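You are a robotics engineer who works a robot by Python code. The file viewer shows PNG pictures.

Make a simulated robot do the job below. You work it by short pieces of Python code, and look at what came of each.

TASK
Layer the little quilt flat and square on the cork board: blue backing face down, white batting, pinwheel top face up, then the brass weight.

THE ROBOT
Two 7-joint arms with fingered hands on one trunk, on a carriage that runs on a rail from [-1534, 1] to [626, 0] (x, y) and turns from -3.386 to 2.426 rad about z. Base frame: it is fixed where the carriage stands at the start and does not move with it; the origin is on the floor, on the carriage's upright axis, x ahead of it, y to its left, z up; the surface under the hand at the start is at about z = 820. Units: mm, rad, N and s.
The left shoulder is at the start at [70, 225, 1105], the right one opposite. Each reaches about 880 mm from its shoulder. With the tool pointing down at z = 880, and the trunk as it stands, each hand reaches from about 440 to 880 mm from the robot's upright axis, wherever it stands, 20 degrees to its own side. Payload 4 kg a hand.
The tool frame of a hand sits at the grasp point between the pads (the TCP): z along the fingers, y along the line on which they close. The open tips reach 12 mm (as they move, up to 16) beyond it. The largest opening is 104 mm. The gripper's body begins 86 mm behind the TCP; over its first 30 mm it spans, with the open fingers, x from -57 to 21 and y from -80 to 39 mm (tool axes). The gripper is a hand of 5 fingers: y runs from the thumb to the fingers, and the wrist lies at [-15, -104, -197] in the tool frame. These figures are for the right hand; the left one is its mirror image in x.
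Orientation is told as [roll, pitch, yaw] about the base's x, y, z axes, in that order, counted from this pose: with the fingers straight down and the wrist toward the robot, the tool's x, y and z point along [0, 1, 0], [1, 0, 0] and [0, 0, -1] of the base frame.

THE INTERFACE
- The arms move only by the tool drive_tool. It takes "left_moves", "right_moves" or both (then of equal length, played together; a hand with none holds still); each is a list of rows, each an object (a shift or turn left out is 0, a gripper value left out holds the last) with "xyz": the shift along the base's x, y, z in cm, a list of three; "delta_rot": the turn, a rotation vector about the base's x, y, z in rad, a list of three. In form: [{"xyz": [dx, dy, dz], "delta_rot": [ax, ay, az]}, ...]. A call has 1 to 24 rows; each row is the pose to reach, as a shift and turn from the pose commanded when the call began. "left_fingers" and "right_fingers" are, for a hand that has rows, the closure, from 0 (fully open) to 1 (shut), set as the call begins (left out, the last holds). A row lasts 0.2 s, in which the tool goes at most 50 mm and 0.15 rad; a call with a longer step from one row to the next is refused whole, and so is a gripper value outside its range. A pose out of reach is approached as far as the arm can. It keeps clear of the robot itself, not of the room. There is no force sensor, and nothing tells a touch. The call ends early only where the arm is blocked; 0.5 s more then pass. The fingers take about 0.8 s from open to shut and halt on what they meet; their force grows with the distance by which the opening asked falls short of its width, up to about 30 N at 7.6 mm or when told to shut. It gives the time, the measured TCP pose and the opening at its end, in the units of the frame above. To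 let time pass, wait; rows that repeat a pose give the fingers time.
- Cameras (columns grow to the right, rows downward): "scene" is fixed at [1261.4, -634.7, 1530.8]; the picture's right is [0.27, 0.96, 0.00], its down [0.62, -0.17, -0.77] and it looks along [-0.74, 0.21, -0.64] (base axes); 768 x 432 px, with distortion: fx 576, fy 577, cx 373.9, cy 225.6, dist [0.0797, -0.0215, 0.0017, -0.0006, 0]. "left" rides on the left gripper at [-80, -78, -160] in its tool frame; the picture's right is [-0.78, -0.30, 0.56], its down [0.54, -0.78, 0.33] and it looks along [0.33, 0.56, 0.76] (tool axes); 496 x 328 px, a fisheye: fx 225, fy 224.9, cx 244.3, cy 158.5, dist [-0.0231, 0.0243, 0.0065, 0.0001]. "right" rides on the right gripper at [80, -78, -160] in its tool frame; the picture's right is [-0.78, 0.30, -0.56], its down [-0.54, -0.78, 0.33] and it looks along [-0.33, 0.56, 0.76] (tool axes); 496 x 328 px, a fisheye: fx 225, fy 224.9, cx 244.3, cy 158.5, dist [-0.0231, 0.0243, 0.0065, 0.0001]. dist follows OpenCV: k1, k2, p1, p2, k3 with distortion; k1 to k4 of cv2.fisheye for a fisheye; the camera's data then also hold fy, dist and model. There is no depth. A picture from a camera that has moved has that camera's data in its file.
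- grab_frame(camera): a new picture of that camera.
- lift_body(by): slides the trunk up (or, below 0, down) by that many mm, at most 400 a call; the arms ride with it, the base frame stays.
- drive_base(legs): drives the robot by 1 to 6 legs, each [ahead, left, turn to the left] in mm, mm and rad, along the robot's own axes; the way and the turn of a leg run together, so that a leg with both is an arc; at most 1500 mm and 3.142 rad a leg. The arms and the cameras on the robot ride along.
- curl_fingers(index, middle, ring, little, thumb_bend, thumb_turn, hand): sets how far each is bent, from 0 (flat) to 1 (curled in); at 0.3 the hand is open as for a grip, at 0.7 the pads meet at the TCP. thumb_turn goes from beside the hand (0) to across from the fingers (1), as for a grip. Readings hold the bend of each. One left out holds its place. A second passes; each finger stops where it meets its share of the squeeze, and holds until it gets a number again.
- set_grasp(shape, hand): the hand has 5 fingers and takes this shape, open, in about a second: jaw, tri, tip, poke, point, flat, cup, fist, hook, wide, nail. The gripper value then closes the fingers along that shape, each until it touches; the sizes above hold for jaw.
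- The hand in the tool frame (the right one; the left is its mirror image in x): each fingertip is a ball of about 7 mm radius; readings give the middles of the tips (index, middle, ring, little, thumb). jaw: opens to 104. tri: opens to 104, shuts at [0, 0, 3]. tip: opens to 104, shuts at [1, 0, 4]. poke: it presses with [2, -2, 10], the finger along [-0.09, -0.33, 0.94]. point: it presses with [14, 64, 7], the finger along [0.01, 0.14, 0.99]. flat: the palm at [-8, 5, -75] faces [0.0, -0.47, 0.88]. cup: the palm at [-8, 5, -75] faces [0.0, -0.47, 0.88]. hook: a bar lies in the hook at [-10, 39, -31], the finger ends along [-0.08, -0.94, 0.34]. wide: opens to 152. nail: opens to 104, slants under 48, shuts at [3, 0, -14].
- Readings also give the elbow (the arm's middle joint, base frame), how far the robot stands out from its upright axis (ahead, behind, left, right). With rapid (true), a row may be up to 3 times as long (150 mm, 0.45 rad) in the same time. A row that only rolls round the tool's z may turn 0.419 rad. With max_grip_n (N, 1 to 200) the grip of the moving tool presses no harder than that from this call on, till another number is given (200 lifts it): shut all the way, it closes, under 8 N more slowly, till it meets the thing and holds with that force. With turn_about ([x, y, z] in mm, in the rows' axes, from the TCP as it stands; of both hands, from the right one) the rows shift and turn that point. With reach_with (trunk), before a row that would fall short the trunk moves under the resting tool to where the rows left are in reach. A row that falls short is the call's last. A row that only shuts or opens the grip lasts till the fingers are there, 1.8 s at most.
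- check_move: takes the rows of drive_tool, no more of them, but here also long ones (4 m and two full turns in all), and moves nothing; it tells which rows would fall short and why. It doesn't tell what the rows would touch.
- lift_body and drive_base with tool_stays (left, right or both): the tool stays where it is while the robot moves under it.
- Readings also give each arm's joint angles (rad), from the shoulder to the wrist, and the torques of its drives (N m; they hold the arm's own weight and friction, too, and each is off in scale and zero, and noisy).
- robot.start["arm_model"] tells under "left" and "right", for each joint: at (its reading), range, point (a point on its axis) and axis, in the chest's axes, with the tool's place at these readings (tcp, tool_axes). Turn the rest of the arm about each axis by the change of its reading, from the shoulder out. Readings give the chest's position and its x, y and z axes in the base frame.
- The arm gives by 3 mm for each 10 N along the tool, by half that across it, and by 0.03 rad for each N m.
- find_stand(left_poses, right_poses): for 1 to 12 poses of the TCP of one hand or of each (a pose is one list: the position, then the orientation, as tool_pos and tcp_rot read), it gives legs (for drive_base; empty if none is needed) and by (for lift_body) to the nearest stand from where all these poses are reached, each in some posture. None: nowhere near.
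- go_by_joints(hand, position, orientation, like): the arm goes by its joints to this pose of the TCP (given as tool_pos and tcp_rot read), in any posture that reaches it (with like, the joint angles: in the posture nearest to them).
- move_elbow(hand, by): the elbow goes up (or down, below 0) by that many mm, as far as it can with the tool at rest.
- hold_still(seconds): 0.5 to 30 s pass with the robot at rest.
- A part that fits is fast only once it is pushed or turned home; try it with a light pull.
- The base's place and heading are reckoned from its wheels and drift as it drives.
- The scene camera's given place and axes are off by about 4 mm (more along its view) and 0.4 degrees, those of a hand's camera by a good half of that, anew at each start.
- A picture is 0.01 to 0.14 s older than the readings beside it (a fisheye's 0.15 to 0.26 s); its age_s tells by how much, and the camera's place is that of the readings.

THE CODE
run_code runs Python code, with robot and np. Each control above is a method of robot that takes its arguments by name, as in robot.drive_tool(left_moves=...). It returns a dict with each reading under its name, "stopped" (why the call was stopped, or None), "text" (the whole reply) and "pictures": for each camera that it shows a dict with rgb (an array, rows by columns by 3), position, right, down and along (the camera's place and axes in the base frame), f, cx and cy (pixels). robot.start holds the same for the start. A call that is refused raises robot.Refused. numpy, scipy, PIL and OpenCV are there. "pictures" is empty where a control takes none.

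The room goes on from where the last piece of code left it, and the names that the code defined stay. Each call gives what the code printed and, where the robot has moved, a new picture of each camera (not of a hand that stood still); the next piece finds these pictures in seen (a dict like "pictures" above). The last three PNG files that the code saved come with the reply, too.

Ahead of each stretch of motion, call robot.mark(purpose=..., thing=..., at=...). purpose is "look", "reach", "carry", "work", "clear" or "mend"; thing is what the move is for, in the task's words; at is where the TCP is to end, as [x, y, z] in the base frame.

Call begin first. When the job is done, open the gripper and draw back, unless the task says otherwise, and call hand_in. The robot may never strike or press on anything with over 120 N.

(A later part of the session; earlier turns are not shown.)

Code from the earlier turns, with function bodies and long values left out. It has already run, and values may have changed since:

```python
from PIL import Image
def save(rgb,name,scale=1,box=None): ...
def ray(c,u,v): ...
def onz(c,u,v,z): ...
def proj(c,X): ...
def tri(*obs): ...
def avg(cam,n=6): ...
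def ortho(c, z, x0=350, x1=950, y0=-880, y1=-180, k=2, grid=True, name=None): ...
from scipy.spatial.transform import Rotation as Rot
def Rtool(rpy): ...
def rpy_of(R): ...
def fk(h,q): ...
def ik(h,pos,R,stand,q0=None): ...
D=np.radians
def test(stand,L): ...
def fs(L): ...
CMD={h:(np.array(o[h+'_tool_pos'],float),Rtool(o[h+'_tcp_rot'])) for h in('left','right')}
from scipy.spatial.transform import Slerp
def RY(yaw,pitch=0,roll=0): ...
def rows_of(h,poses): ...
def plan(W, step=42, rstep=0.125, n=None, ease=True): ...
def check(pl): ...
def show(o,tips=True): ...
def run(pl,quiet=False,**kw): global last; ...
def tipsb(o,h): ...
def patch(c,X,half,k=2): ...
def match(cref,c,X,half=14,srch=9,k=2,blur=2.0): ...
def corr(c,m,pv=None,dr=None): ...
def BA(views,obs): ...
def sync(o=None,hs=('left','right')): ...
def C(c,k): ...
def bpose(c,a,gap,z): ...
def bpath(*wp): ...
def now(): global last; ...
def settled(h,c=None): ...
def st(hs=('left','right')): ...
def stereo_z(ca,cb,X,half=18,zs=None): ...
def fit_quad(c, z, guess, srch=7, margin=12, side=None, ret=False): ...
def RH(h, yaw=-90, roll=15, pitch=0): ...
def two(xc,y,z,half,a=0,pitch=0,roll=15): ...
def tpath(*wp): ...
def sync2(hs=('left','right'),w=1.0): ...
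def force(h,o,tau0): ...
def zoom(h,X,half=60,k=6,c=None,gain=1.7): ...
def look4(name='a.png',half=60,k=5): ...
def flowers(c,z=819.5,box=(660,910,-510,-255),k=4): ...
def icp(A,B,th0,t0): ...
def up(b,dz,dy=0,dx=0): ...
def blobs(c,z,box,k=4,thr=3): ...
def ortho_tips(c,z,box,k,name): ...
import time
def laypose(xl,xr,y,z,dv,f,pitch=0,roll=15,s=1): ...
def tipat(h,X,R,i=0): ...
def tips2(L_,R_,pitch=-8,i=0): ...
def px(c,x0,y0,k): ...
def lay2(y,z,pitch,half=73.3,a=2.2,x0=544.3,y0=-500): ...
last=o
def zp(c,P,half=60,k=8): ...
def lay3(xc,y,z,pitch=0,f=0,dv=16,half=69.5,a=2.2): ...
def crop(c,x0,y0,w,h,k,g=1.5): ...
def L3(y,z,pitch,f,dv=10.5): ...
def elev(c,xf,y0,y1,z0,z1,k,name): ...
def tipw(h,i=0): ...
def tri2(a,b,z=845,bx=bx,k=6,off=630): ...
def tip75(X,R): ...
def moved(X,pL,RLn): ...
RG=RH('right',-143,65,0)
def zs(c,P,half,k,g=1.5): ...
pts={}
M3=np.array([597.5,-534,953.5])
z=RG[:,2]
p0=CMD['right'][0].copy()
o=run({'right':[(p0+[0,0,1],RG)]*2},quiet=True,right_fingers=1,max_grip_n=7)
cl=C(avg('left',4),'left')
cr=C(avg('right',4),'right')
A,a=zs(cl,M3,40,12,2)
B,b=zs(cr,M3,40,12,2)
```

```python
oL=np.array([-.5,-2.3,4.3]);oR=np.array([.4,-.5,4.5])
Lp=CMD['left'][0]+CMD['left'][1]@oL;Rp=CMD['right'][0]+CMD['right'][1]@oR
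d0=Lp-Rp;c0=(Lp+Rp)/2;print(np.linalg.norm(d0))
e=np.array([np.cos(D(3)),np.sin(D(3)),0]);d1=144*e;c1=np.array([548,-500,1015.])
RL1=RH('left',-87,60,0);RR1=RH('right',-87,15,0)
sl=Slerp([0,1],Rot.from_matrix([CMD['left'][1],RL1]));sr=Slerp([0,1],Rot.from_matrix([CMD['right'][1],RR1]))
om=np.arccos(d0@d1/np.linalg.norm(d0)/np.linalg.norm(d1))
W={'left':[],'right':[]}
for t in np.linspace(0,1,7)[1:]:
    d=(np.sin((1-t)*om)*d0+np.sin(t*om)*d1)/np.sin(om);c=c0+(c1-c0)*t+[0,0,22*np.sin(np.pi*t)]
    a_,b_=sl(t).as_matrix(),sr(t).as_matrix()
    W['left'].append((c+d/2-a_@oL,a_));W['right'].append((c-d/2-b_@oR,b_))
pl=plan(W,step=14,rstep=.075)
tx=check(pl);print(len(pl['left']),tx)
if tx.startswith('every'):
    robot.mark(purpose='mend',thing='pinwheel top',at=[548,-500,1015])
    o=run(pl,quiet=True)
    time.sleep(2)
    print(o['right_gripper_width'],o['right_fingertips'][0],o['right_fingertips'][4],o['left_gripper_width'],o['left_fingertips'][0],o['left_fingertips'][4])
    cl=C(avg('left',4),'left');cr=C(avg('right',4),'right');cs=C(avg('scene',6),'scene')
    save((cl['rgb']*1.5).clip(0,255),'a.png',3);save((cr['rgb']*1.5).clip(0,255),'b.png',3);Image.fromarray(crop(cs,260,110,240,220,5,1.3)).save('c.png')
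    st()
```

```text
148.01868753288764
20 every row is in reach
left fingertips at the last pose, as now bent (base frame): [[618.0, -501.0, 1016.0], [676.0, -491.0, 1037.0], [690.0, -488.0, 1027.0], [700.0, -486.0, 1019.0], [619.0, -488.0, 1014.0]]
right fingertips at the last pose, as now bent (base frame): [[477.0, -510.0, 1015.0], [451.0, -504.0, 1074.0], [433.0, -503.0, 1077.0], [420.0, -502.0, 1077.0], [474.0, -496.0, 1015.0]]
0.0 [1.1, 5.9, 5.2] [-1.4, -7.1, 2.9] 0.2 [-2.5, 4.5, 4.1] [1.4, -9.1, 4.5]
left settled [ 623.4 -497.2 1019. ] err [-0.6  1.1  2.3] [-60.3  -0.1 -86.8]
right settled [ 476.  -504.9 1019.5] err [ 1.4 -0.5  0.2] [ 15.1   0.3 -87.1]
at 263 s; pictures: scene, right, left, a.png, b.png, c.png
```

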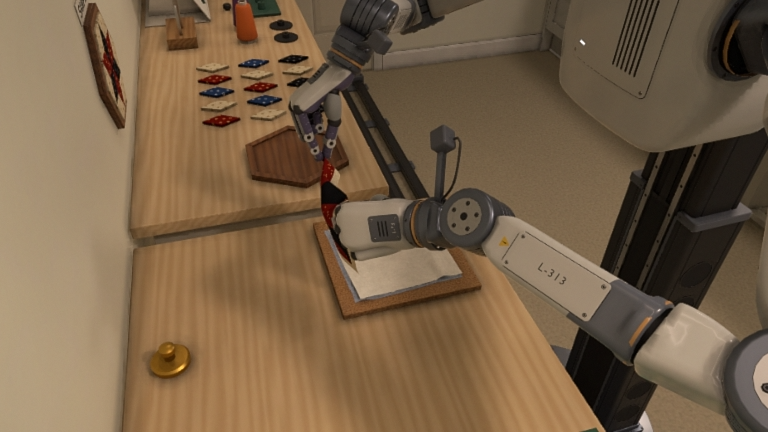

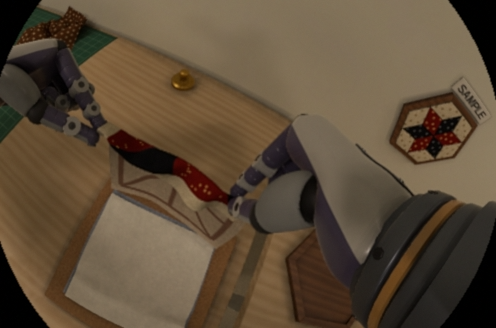

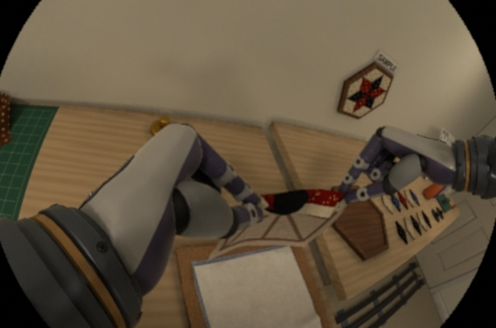

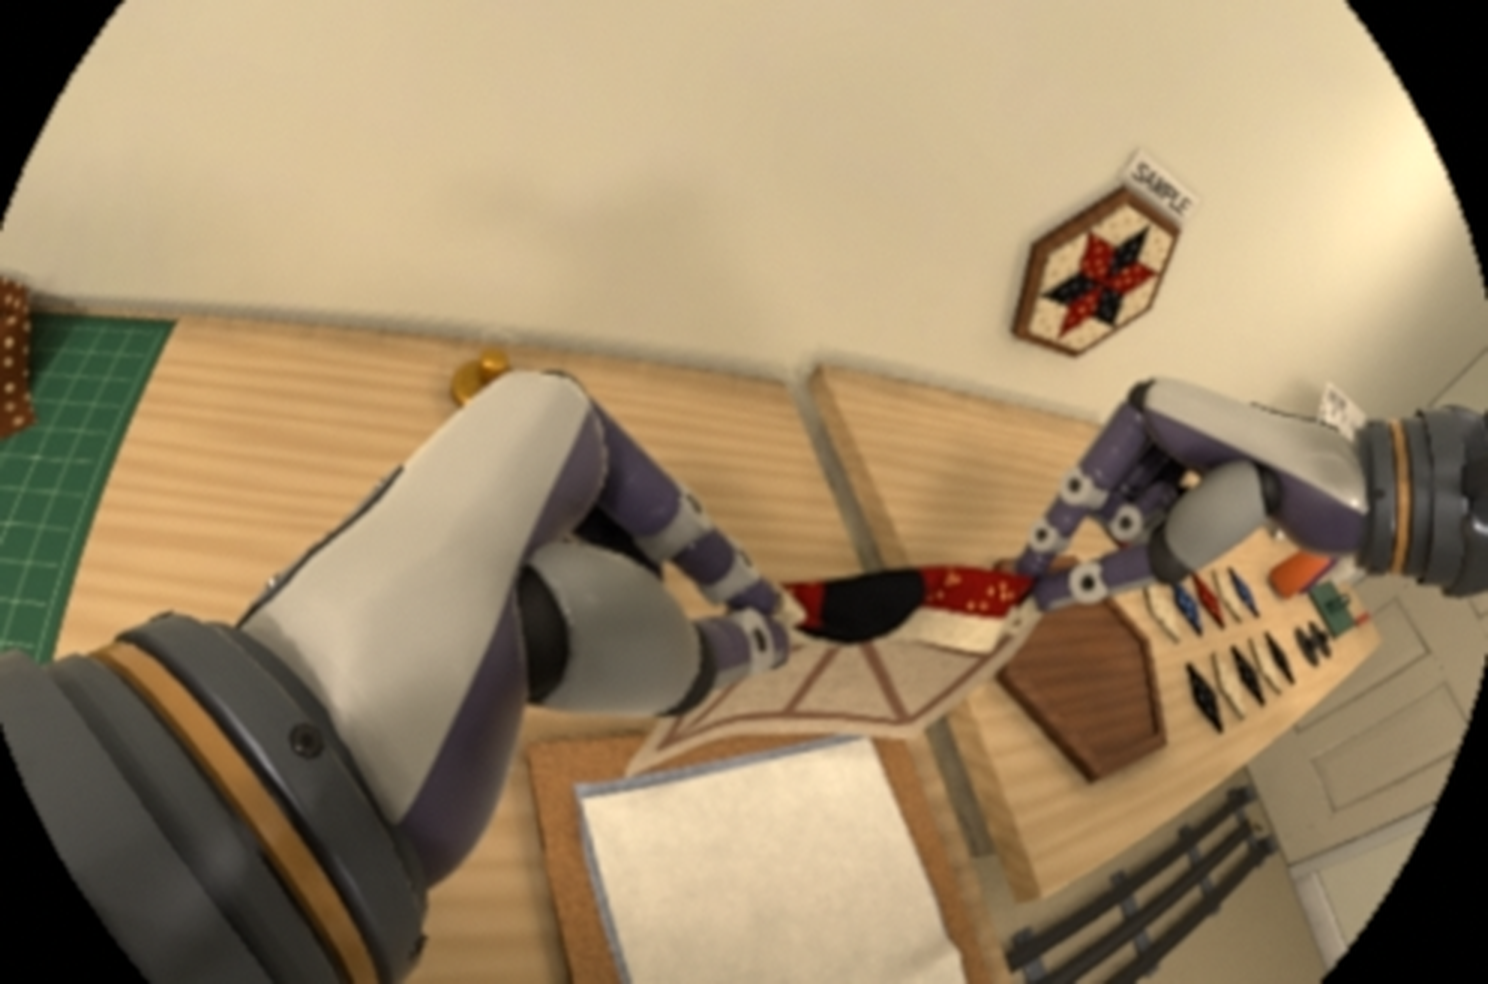

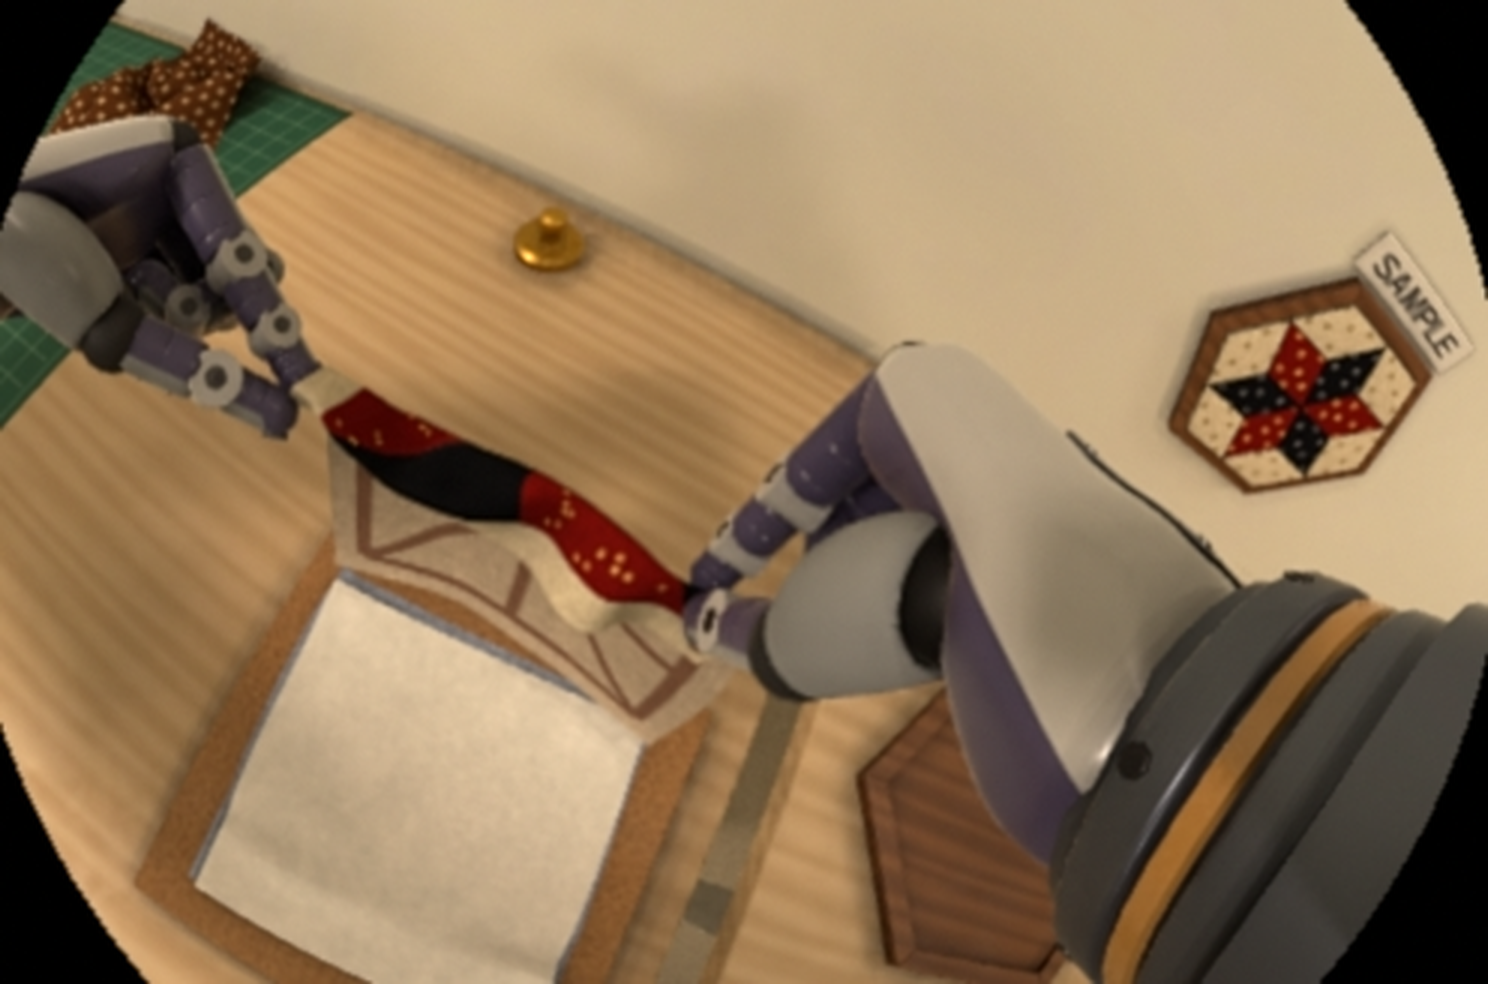

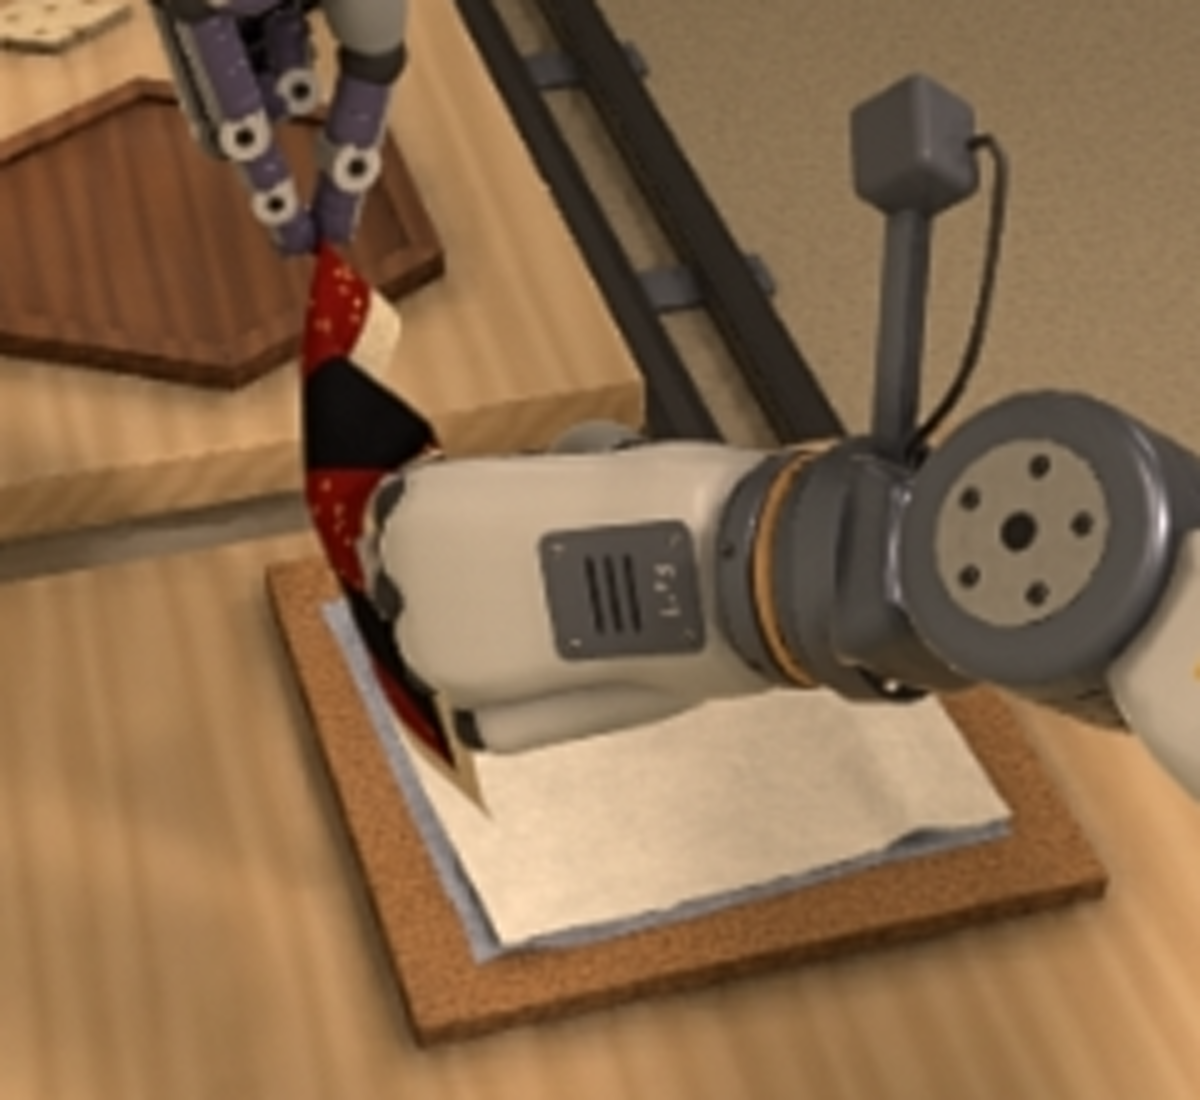

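```python
cl=C(avg('left',8),'left');cr=C(avg('right',8),'right');cs=C(avg('scene',6),'scene')
Image.fromarray(crop(cl,195,170,170,100,10,1.7)).save('a.png');Image.fromarray(crop(cr,85,110,170,145,10,1.7)).save('b.png')
```

```text
at 269 s; pictures: a.png, b.png
```

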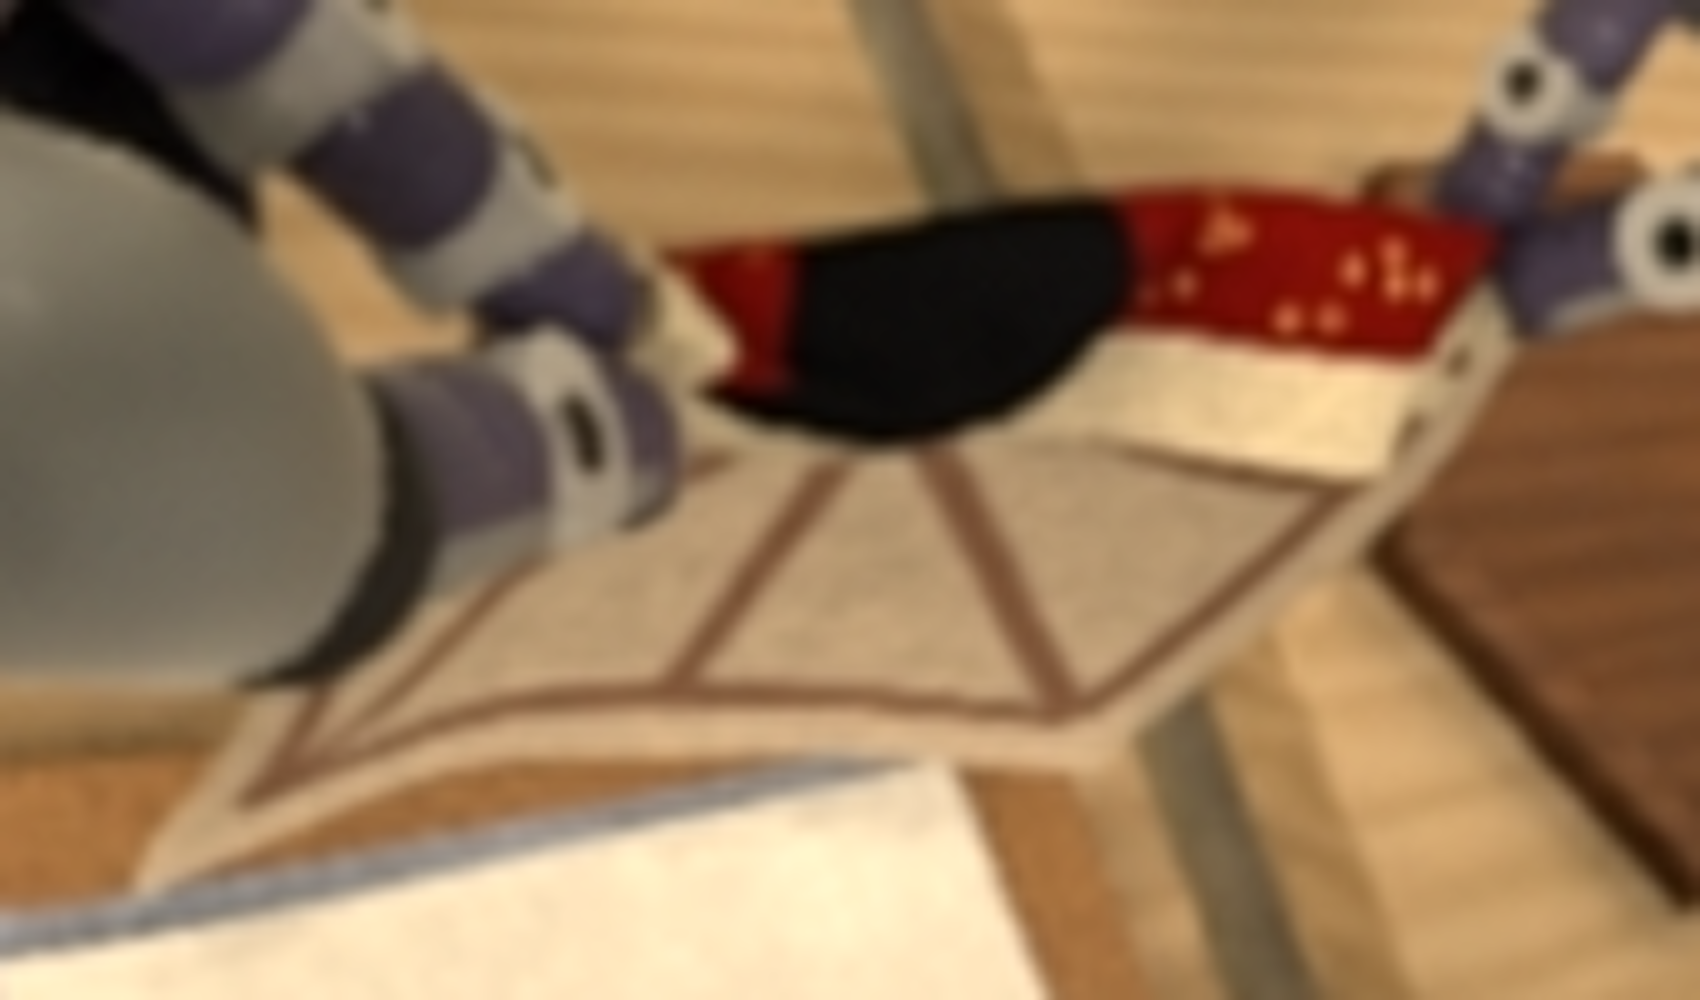

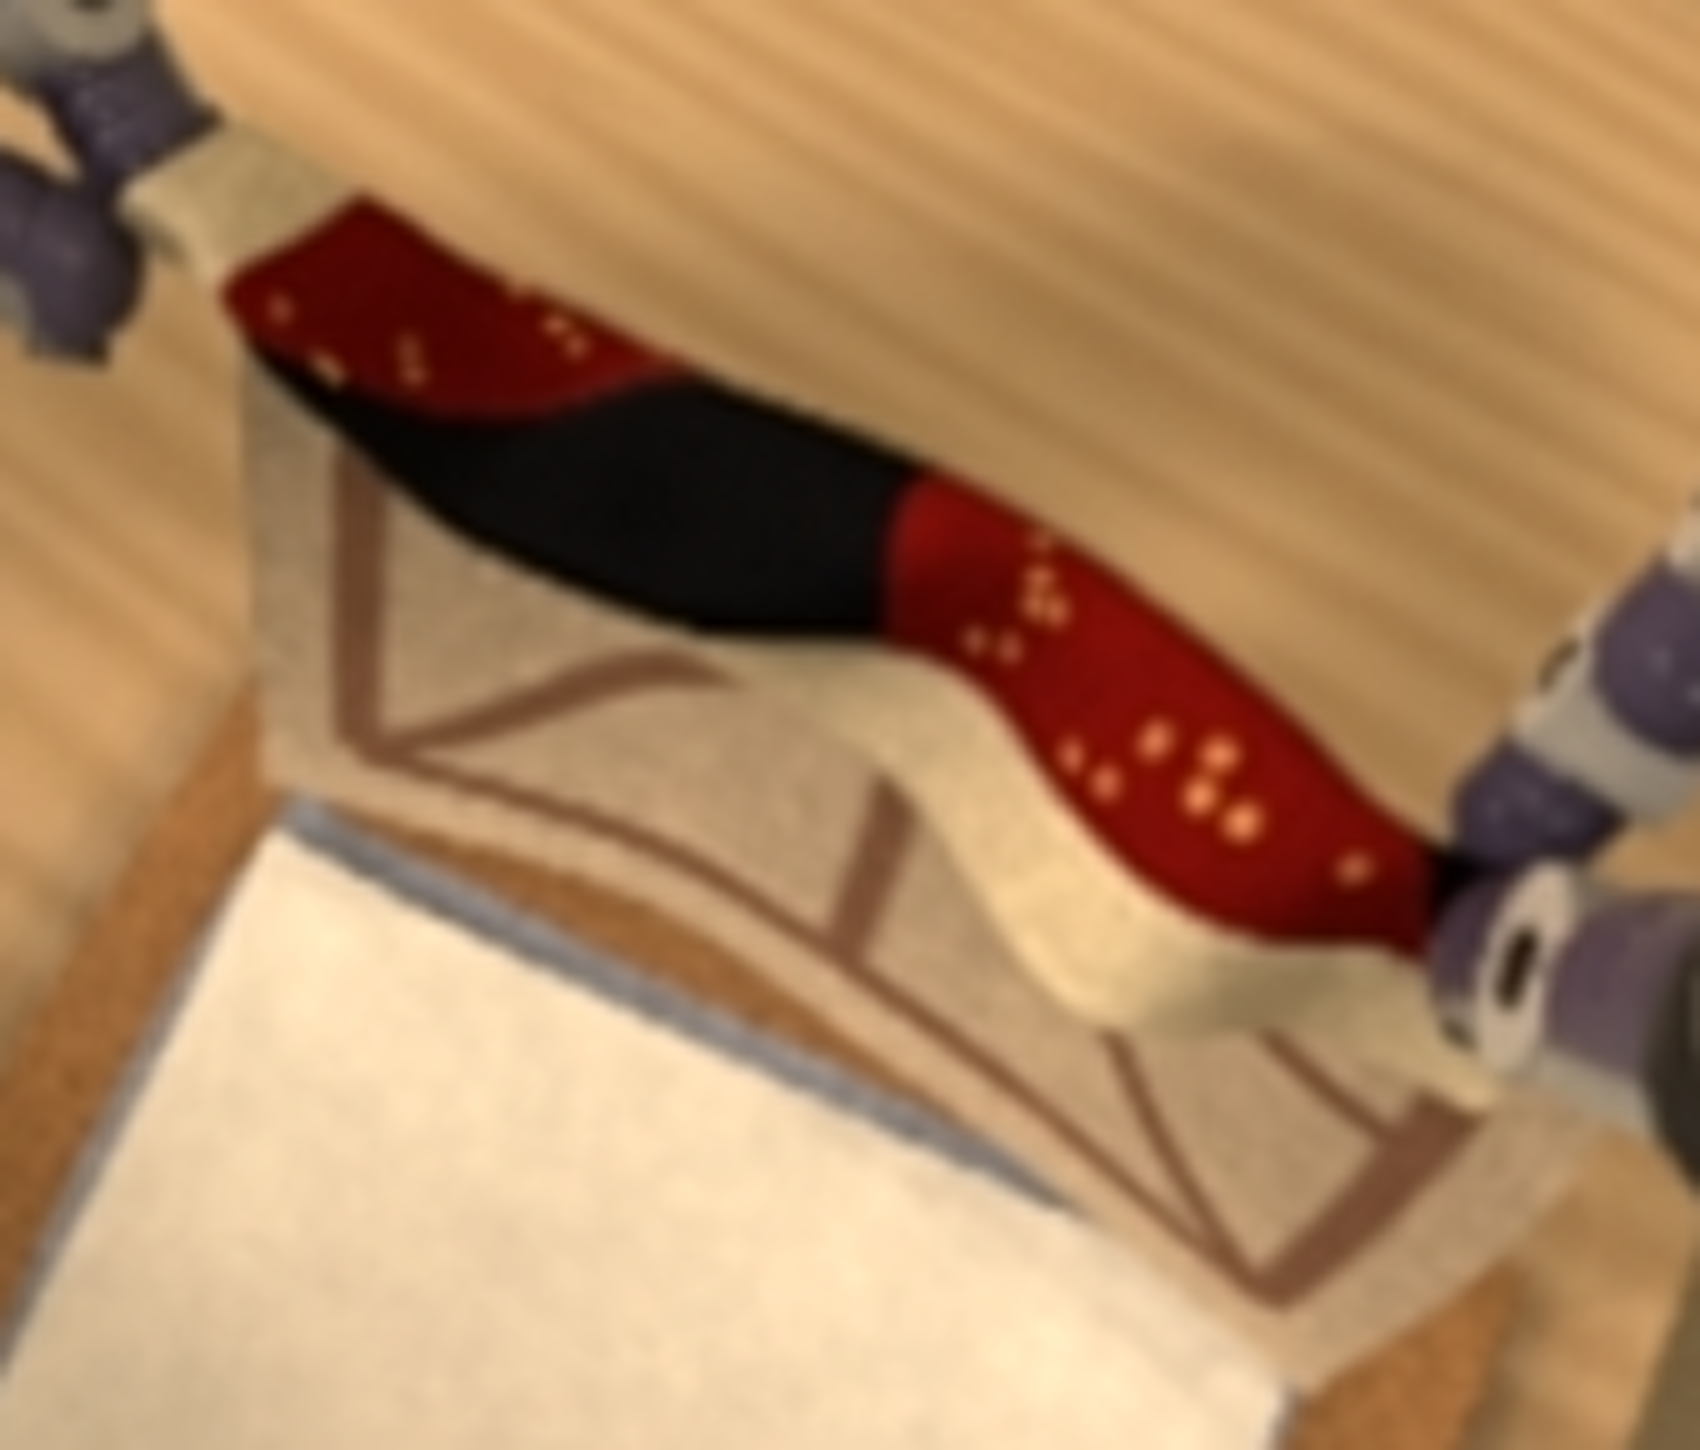

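```python
a=px(cl,195,170,10);b=px(cr,85,110,10);pts={}
for n,u,v in [('BL',(128,895),(262,785)),('BLs',(245,808),(345,755)),('BMs',(675,695),(842,965)),('BRs',(1065,722),(1275,1305)),('BR',(1095,775),(1290,1385)),('mid inner',(1115,330),(888,640)),('dotA',(1185,286),(1008,648)),('dot4',(1395,288),(1200,797)),('dot5',(1424,284),(1241,822)),('dot6',(1288,318),(1072,754)),('Lborder',(738,352),(225,295)),('Ledge',(640,335),(120,200))]:
    X,r=tri(a(*u),b(*v));pts[n]=X;print(n,X,r)
print(tipw('left'),tipw('left',4),tipw('right'),tipw('right',4))
N=np.linalg.norm
print(N(pts['BL']-pts['BR']),N(pts['BLs']-pts['BMs']),N(pts['BMs']-pts['BRs']),N(pts['Lborder']-pts['mid inner']))
Wq=fit_quad(cs,833,[(450,-497),(637,-487),(628,-300),(441,-310)])
```

```text
BL [ 626.6 -481.7  883.9] [0.1, 0.1]
BLs [ 613.1 -488.8  898.2] [0.2, 0.2]
BMs [ 539.  -500.8  889.5] [0.4, 0.4]
BRs [ 464.8 -486.3  886.2] [0.5, 0.5]
BR [ 457.5 -477.4  880.7] [0.8, 0.8]
mid inner [ 538.5 -502.3 1000. ] [0.9, 0.9]
dotA [ 527.9 -505.8 1003.4] [1.1, 1.1]
dot4 [ 505.9 -497.2 1014.8] [1.0, 1.0]
dot5 [ 501.9 -496.6 1016. ] [0.9, 0.9]
dot6 [ 517.8 -498.2 1007.3] [0.9, 0.9]
Lborder [ 605.2 -492.  1019. ] [0.2, 0.2]
Ledge [ 617.8 -492.2 1023.4] [0.6, 0.6]
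[ 618.9 -501.9 1019.1] [ 619.7 -488.3 1015.5] [ 478.7 -510.6 1014.7] [ 475.  -497.8 1016.3]
169.18492840675853 75.56785030686002 75.67549140904205 70.11404994721106
corners [[443.9, -496.3], [637.7, -484.5], [624.1, -300.1], [435.4, -309.1]] ctr [ 535.3 -397.5] sides [194.2 184.9 188.8 187.4] ang [3.5 4.2 2.7 2.6] [(41, 55), (39, 55), (26, 55), (18, 55)]
at 273 s; pictures: none, as the robot has not moved
```

```python
def pair(xc,y,zl,zr,sep,pl_=0,pr_=0,a=0,rl=60,dyl=0):
    e=np.array([np.cos(D(a)),np.sin(D(a)),0]);A_,B_=RH('left',-90+a,rl,pl_),RH('right',-90+a,15,pr_)
    return {'left':(np.array([xc,y+dyl,zl])+sep/2*e-A_@oL,A_),'right':(np.array([xc,y,zr])-sep/2*e-B_@oR,B_)}
pl=plan(tpath(pair(620,-470,1016,1015,152,a=2),pair(745,-405,1005,1003,157),pair(772,-392,968,966,158),pair(772,-398,952,950,158),pair(772,-425,930,928,158),pair(772,-462,895,892,158,dyl=-2),pair(772,-505,866,860,158,dyl=-4),pair(772,-530,856,843,158,dyl=-5)),step=21,rstep=.06)
tx=check(pl);print(len(pl['left']),tx)
if tx.startswith('every'):
    robot.mark(purpose='mend',thing='pinwheel top',at=[772,-530,848])
    o=run(pl,quiet=True)
    time.sleep(.3)
    print(o['right_gripper_width'],o['right_fingertips'][0],o['right_fingertips'][4],o['left_gripper_width'],o['left_fingertips'][0],o['left_fingertips'][4])
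    cl=C(avg('left',3),'left');cr=C(avg('right',3),'right')
    save((cl['rgb']*1.5).clip(0,255),'a.png',3);save((cr['rgb']*1.5).clip(0,255),'b.png',3)
    st()
```

```text
24 every row is in reach
left fingertips at the last pose, as now bent (base frame): [[849.0, -540.0, 857.0], [907.0, -533.0, 878.0], [921.0, -530.0, 868.0], [932.0, -529.0, 860.0], [850.0, -527.0, 855.0]]
right fingertips at the last pose, as now bent (base frame): [[694.0, -537.0, 843.0], [668.0, -529.0, 902.0], [650.0, -527.0, 905.0], [637.0, -526.0, 905.0], [689.0, -524.0, 844.0]]
0.0 [1.1, 5.9, 5.2] [-2.9, -7.5, 3.3] 0.2 [-2.5, 4.5, 4.1] [1.4, -9.1, 4.5]
left settled [ 853.4 -536.1  857.3] err [-1.6  1.2 -0.4] [-60.1  -0.1 -89.8]
right settled [ 691.6 -529.8  846.9] err [ 0.2  0.7 -0.3] [ 15.2   0.1 -90. ]
at 284 s; pictures: scene, right, left, a.png, b.png
```

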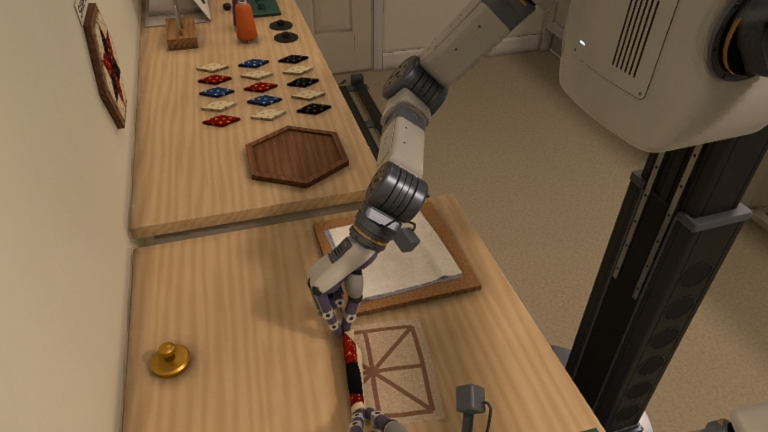

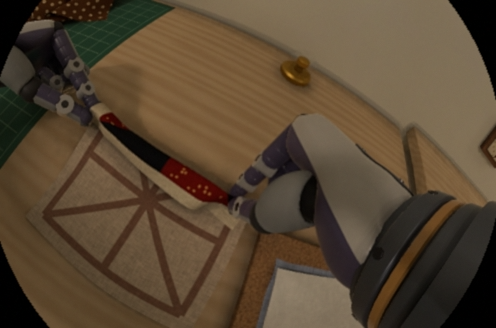

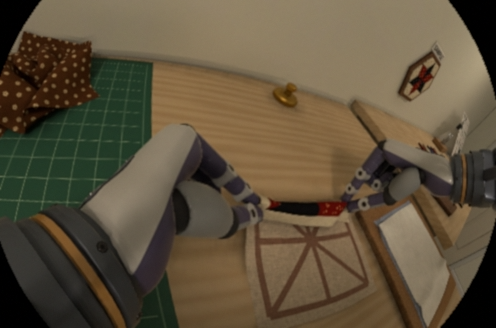

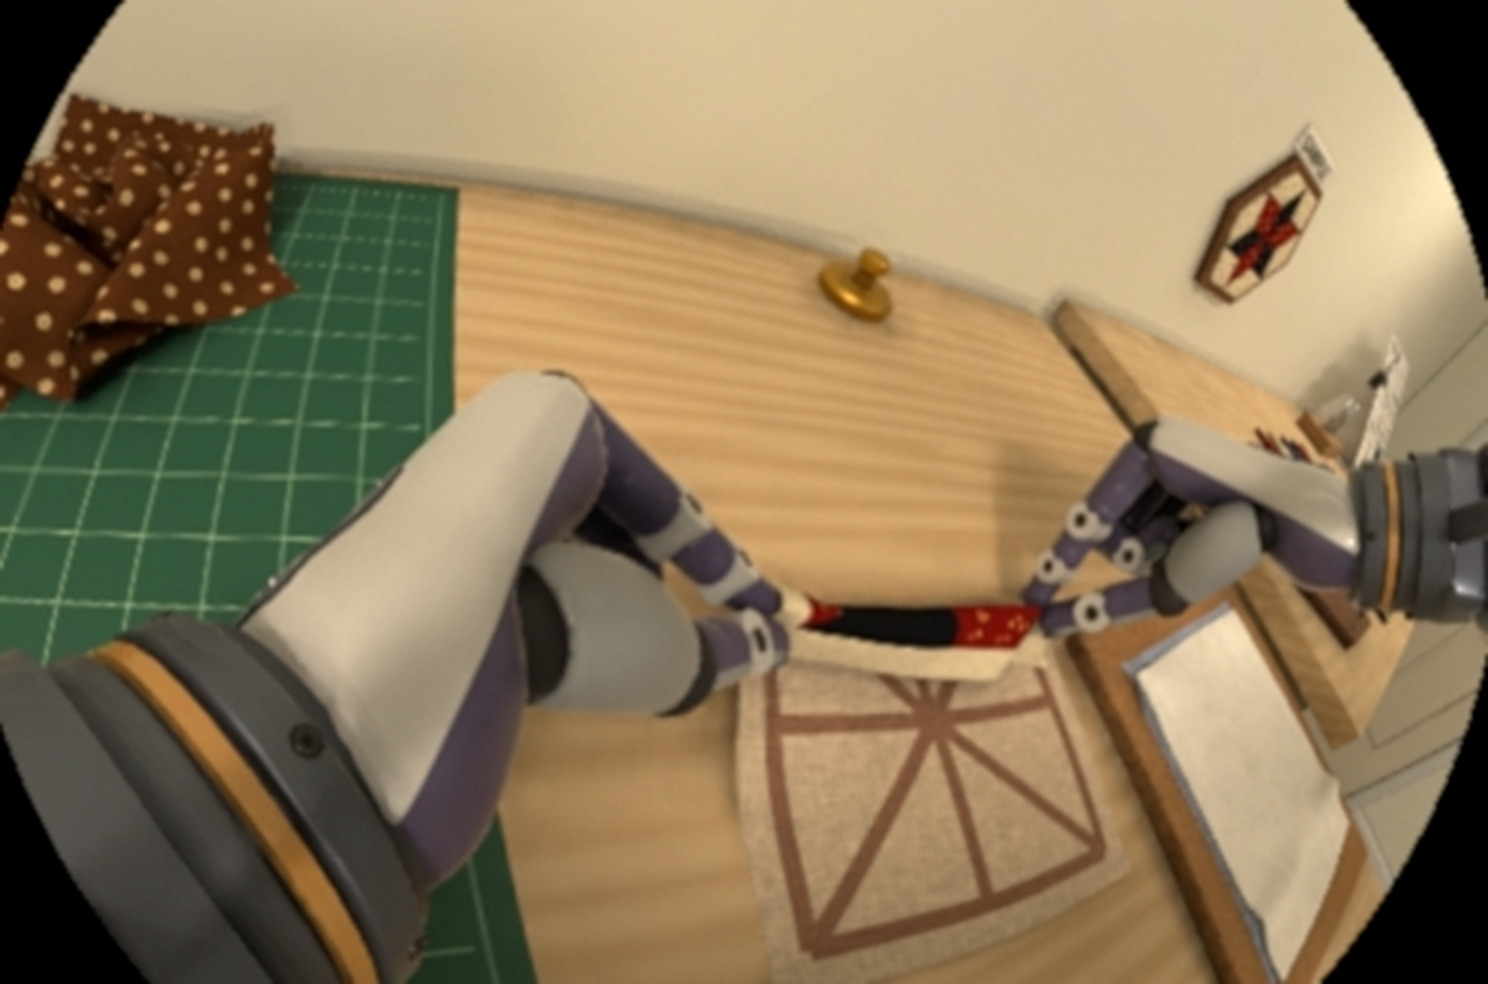

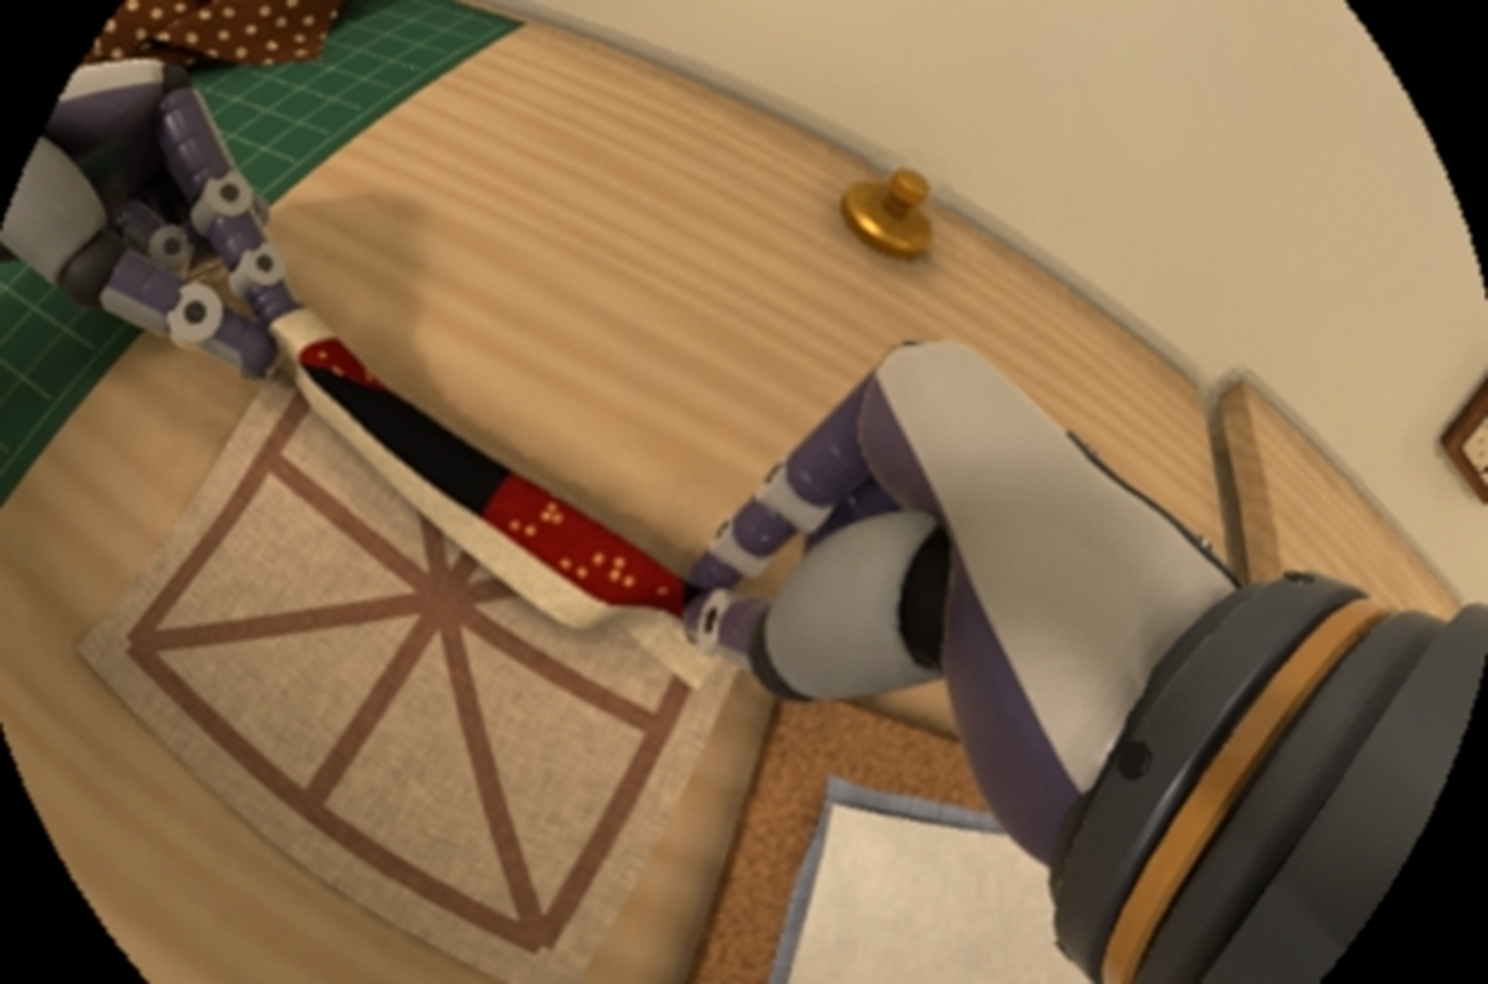

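```python
p0,R_=CMD['right']
robot.mark(purpose='mend',thing='pinwheel top',at=[692,-525,880])
o=run({'right':[(p0+[0,-3,0],R_),(p0+[0,-5,6],R_),(p0+[0,-4,18],R_),(p0+[0,2,30],R_),(p0+[0,6,34],R_)]},quiet=True,right_fingers=.6)
time.sleep(.5)
cl=C(avg('left',5),'left');cr=C(avg('right',5),'right');cs=C(avg('scene',5),'scene')
P=np.array([740,-520,835.])
A,a=zs(cl,P,75,7);B,b=zs(cr,P,75,7);S,s=zs(cs,P,55,9)
Image.fromarray(np.concatenate([A,B],1)).save('a.png');Image.fromarray(S).save('b.png')
```

```text
at 285 s; pictures: scene, right, b.png
```

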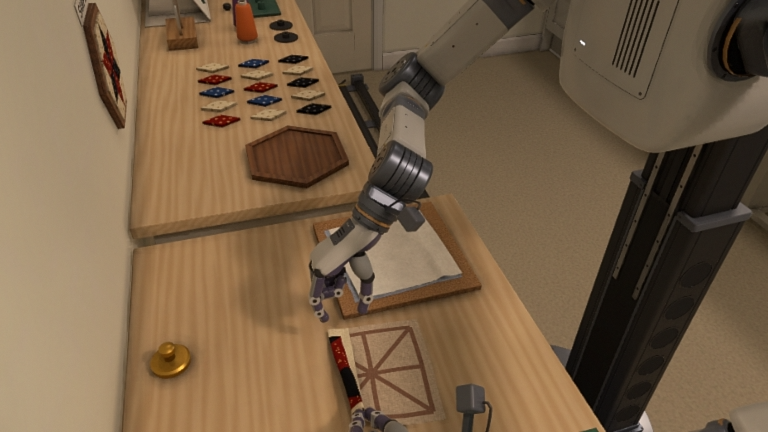

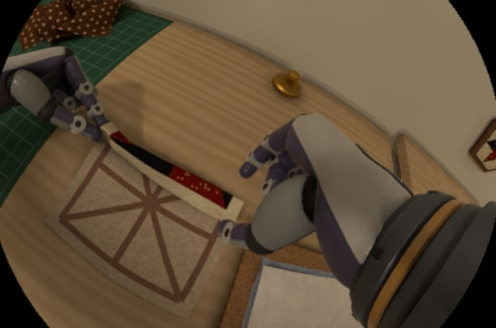

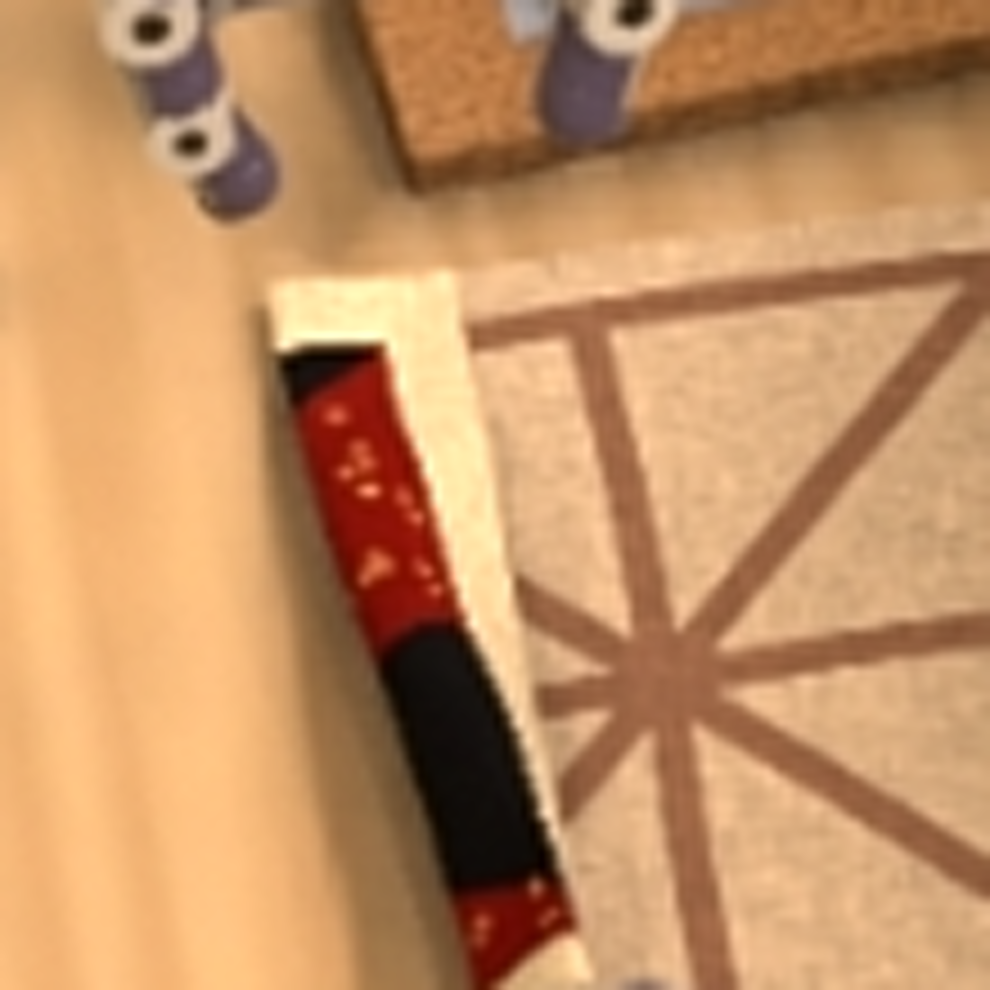

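```python
P=np.array([720,-520,835.])
A,a=zs(cl,P,45,10);B,b=zs(cr,P,45,10)
Image.fromarray(np.concatenate([A,B],1)).save('a.png')
```

```text
at 285 s; pictures: a.png
```

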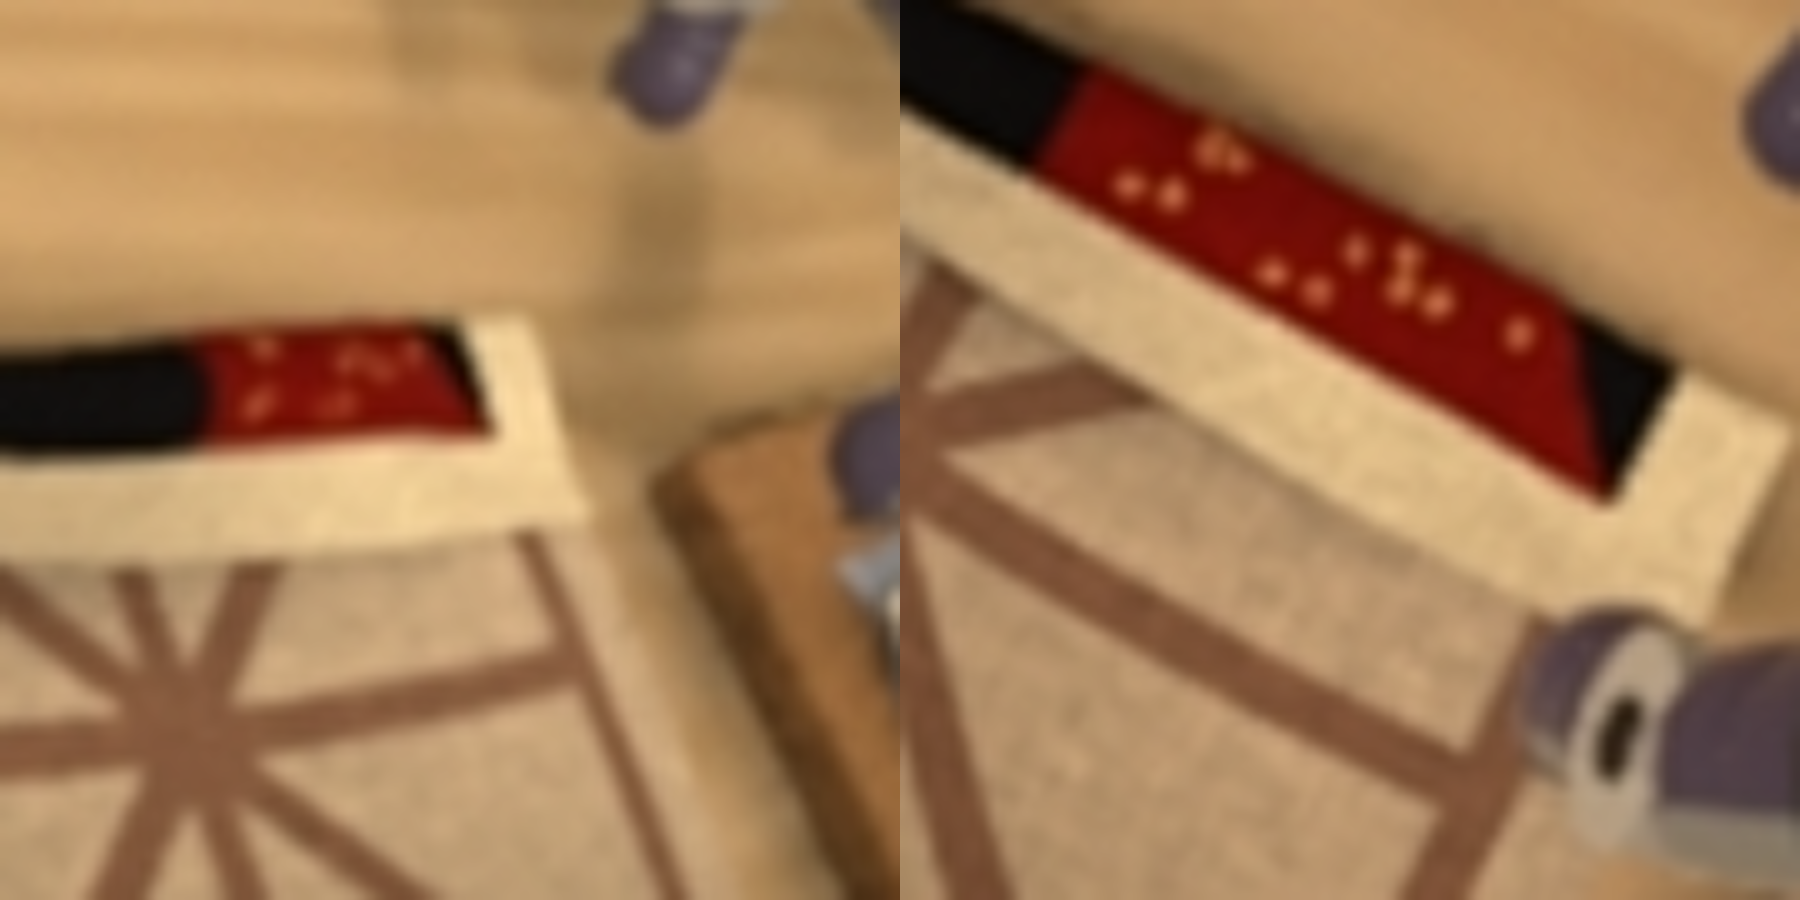

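```python
for n,u,v in [('corner',(588,518),(797,645)),('inner corner',(495,437),(712,506)),('fold edge',(528,318),(893,430)),('fold border',(460,322),(780,370)),('mid inner',(202,448),(128,176)),('dot',(416,350),(619,333)),('seam T',(578,660),(560,790)),('dots',(262,402),(250,190))]:
    print(n,tri(a(*u),b(*v)))
for nm,u in [('edge mid',(b,(60,270))),('edge 50',(b,(480,520)))]:
    o_,d_=ray(*u[0](*u[1]));print(nm,[(o_+d_*(z-o_[2])/d_[2]).round(1).tolist() for z in (822,830,838)])
```

```text
corner (array([ 677.9, -516. ,  820.4]), [4.2, 4.2])
inner corner (array([ 692.2, -528.9,  821.6]), [2.1, 2.1])
fold edge (array([ 676.6, -544.5,  825.7]), [2.0, 2.0])
fold border (array([ 690.9, -546.3,  824.4]), [2.0, 2.0])
mid inner (array([ 763.9, -529.9,  835.1]), [1.9, 1.9])
dot (array([ 709.6, -540.8,  828.7]), [1.7, 1.7])
seam T (array([ 696.3, -493.6,  820.1]), [1.2, 1.2])
dots (array([ 751.6, -534.2,  835.9]), [2.0, 2.0])
edge mid [[768.0, -523.6, 822.0], [766.6, -520.9, 830.0], [765.2, -518.3, 838.0]]
edge 50 [[715.1, -518.5, 822.0], [715.5, -516.0, 830.0], [716.0, -513.6, 838.0]]
at 285 s; pictures: none, as the robot has not moved
```

```python
robot.mark(purpose='mend',thing='pinwheel top',at=[694,-506,830])
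RU=RH('right',-90,15,3)
tr=np.array(last['right_joint torques'])
o=run(plan({'right':[(np.array([693.5,-506,852.]),RU),(np.array([693.5,-505.5,838.]),RU),(np.array([693.5,-505.5,829.5]),RU)]},step=9),quiet=True,right_fingers=.88,max_grip_n=15)
time.sleep(.2)
print(o['right_bend'],o['right_fingertips'][0],o['right_fingertips'][4],force('right',o,tr),tipw('right'),tipw('right',4))
cl=C(avg('left',4),'left');cr=C(avg('right',4),'right');cs=C(avg('scene',5),'scene')
P=np.array([700,-520,828.])
A,a=zs(cl,P,35,12);B,b=zs(cr,P,35,12);S,s=zs(cs,P,35,12)
Image.fromarray(np.concatenate([A,S],1)).save('a.png')
```

```text
[0.65, 0.93, 0.95, 0.96, 0.66, 1.0] [1.4, 13.7, 2.8] [0.1, -13.4, 3.1] (array([ 0.3, -0.3,  4.9]), array([-0.9,  0.7, -0. ,  0.3, -0.1,  0.1, -0. ])) [ 697.1 -518.5  832.6] [ 695.8 -491.4  830.6]
at 287 s; pictures: scene, right, a.png
```

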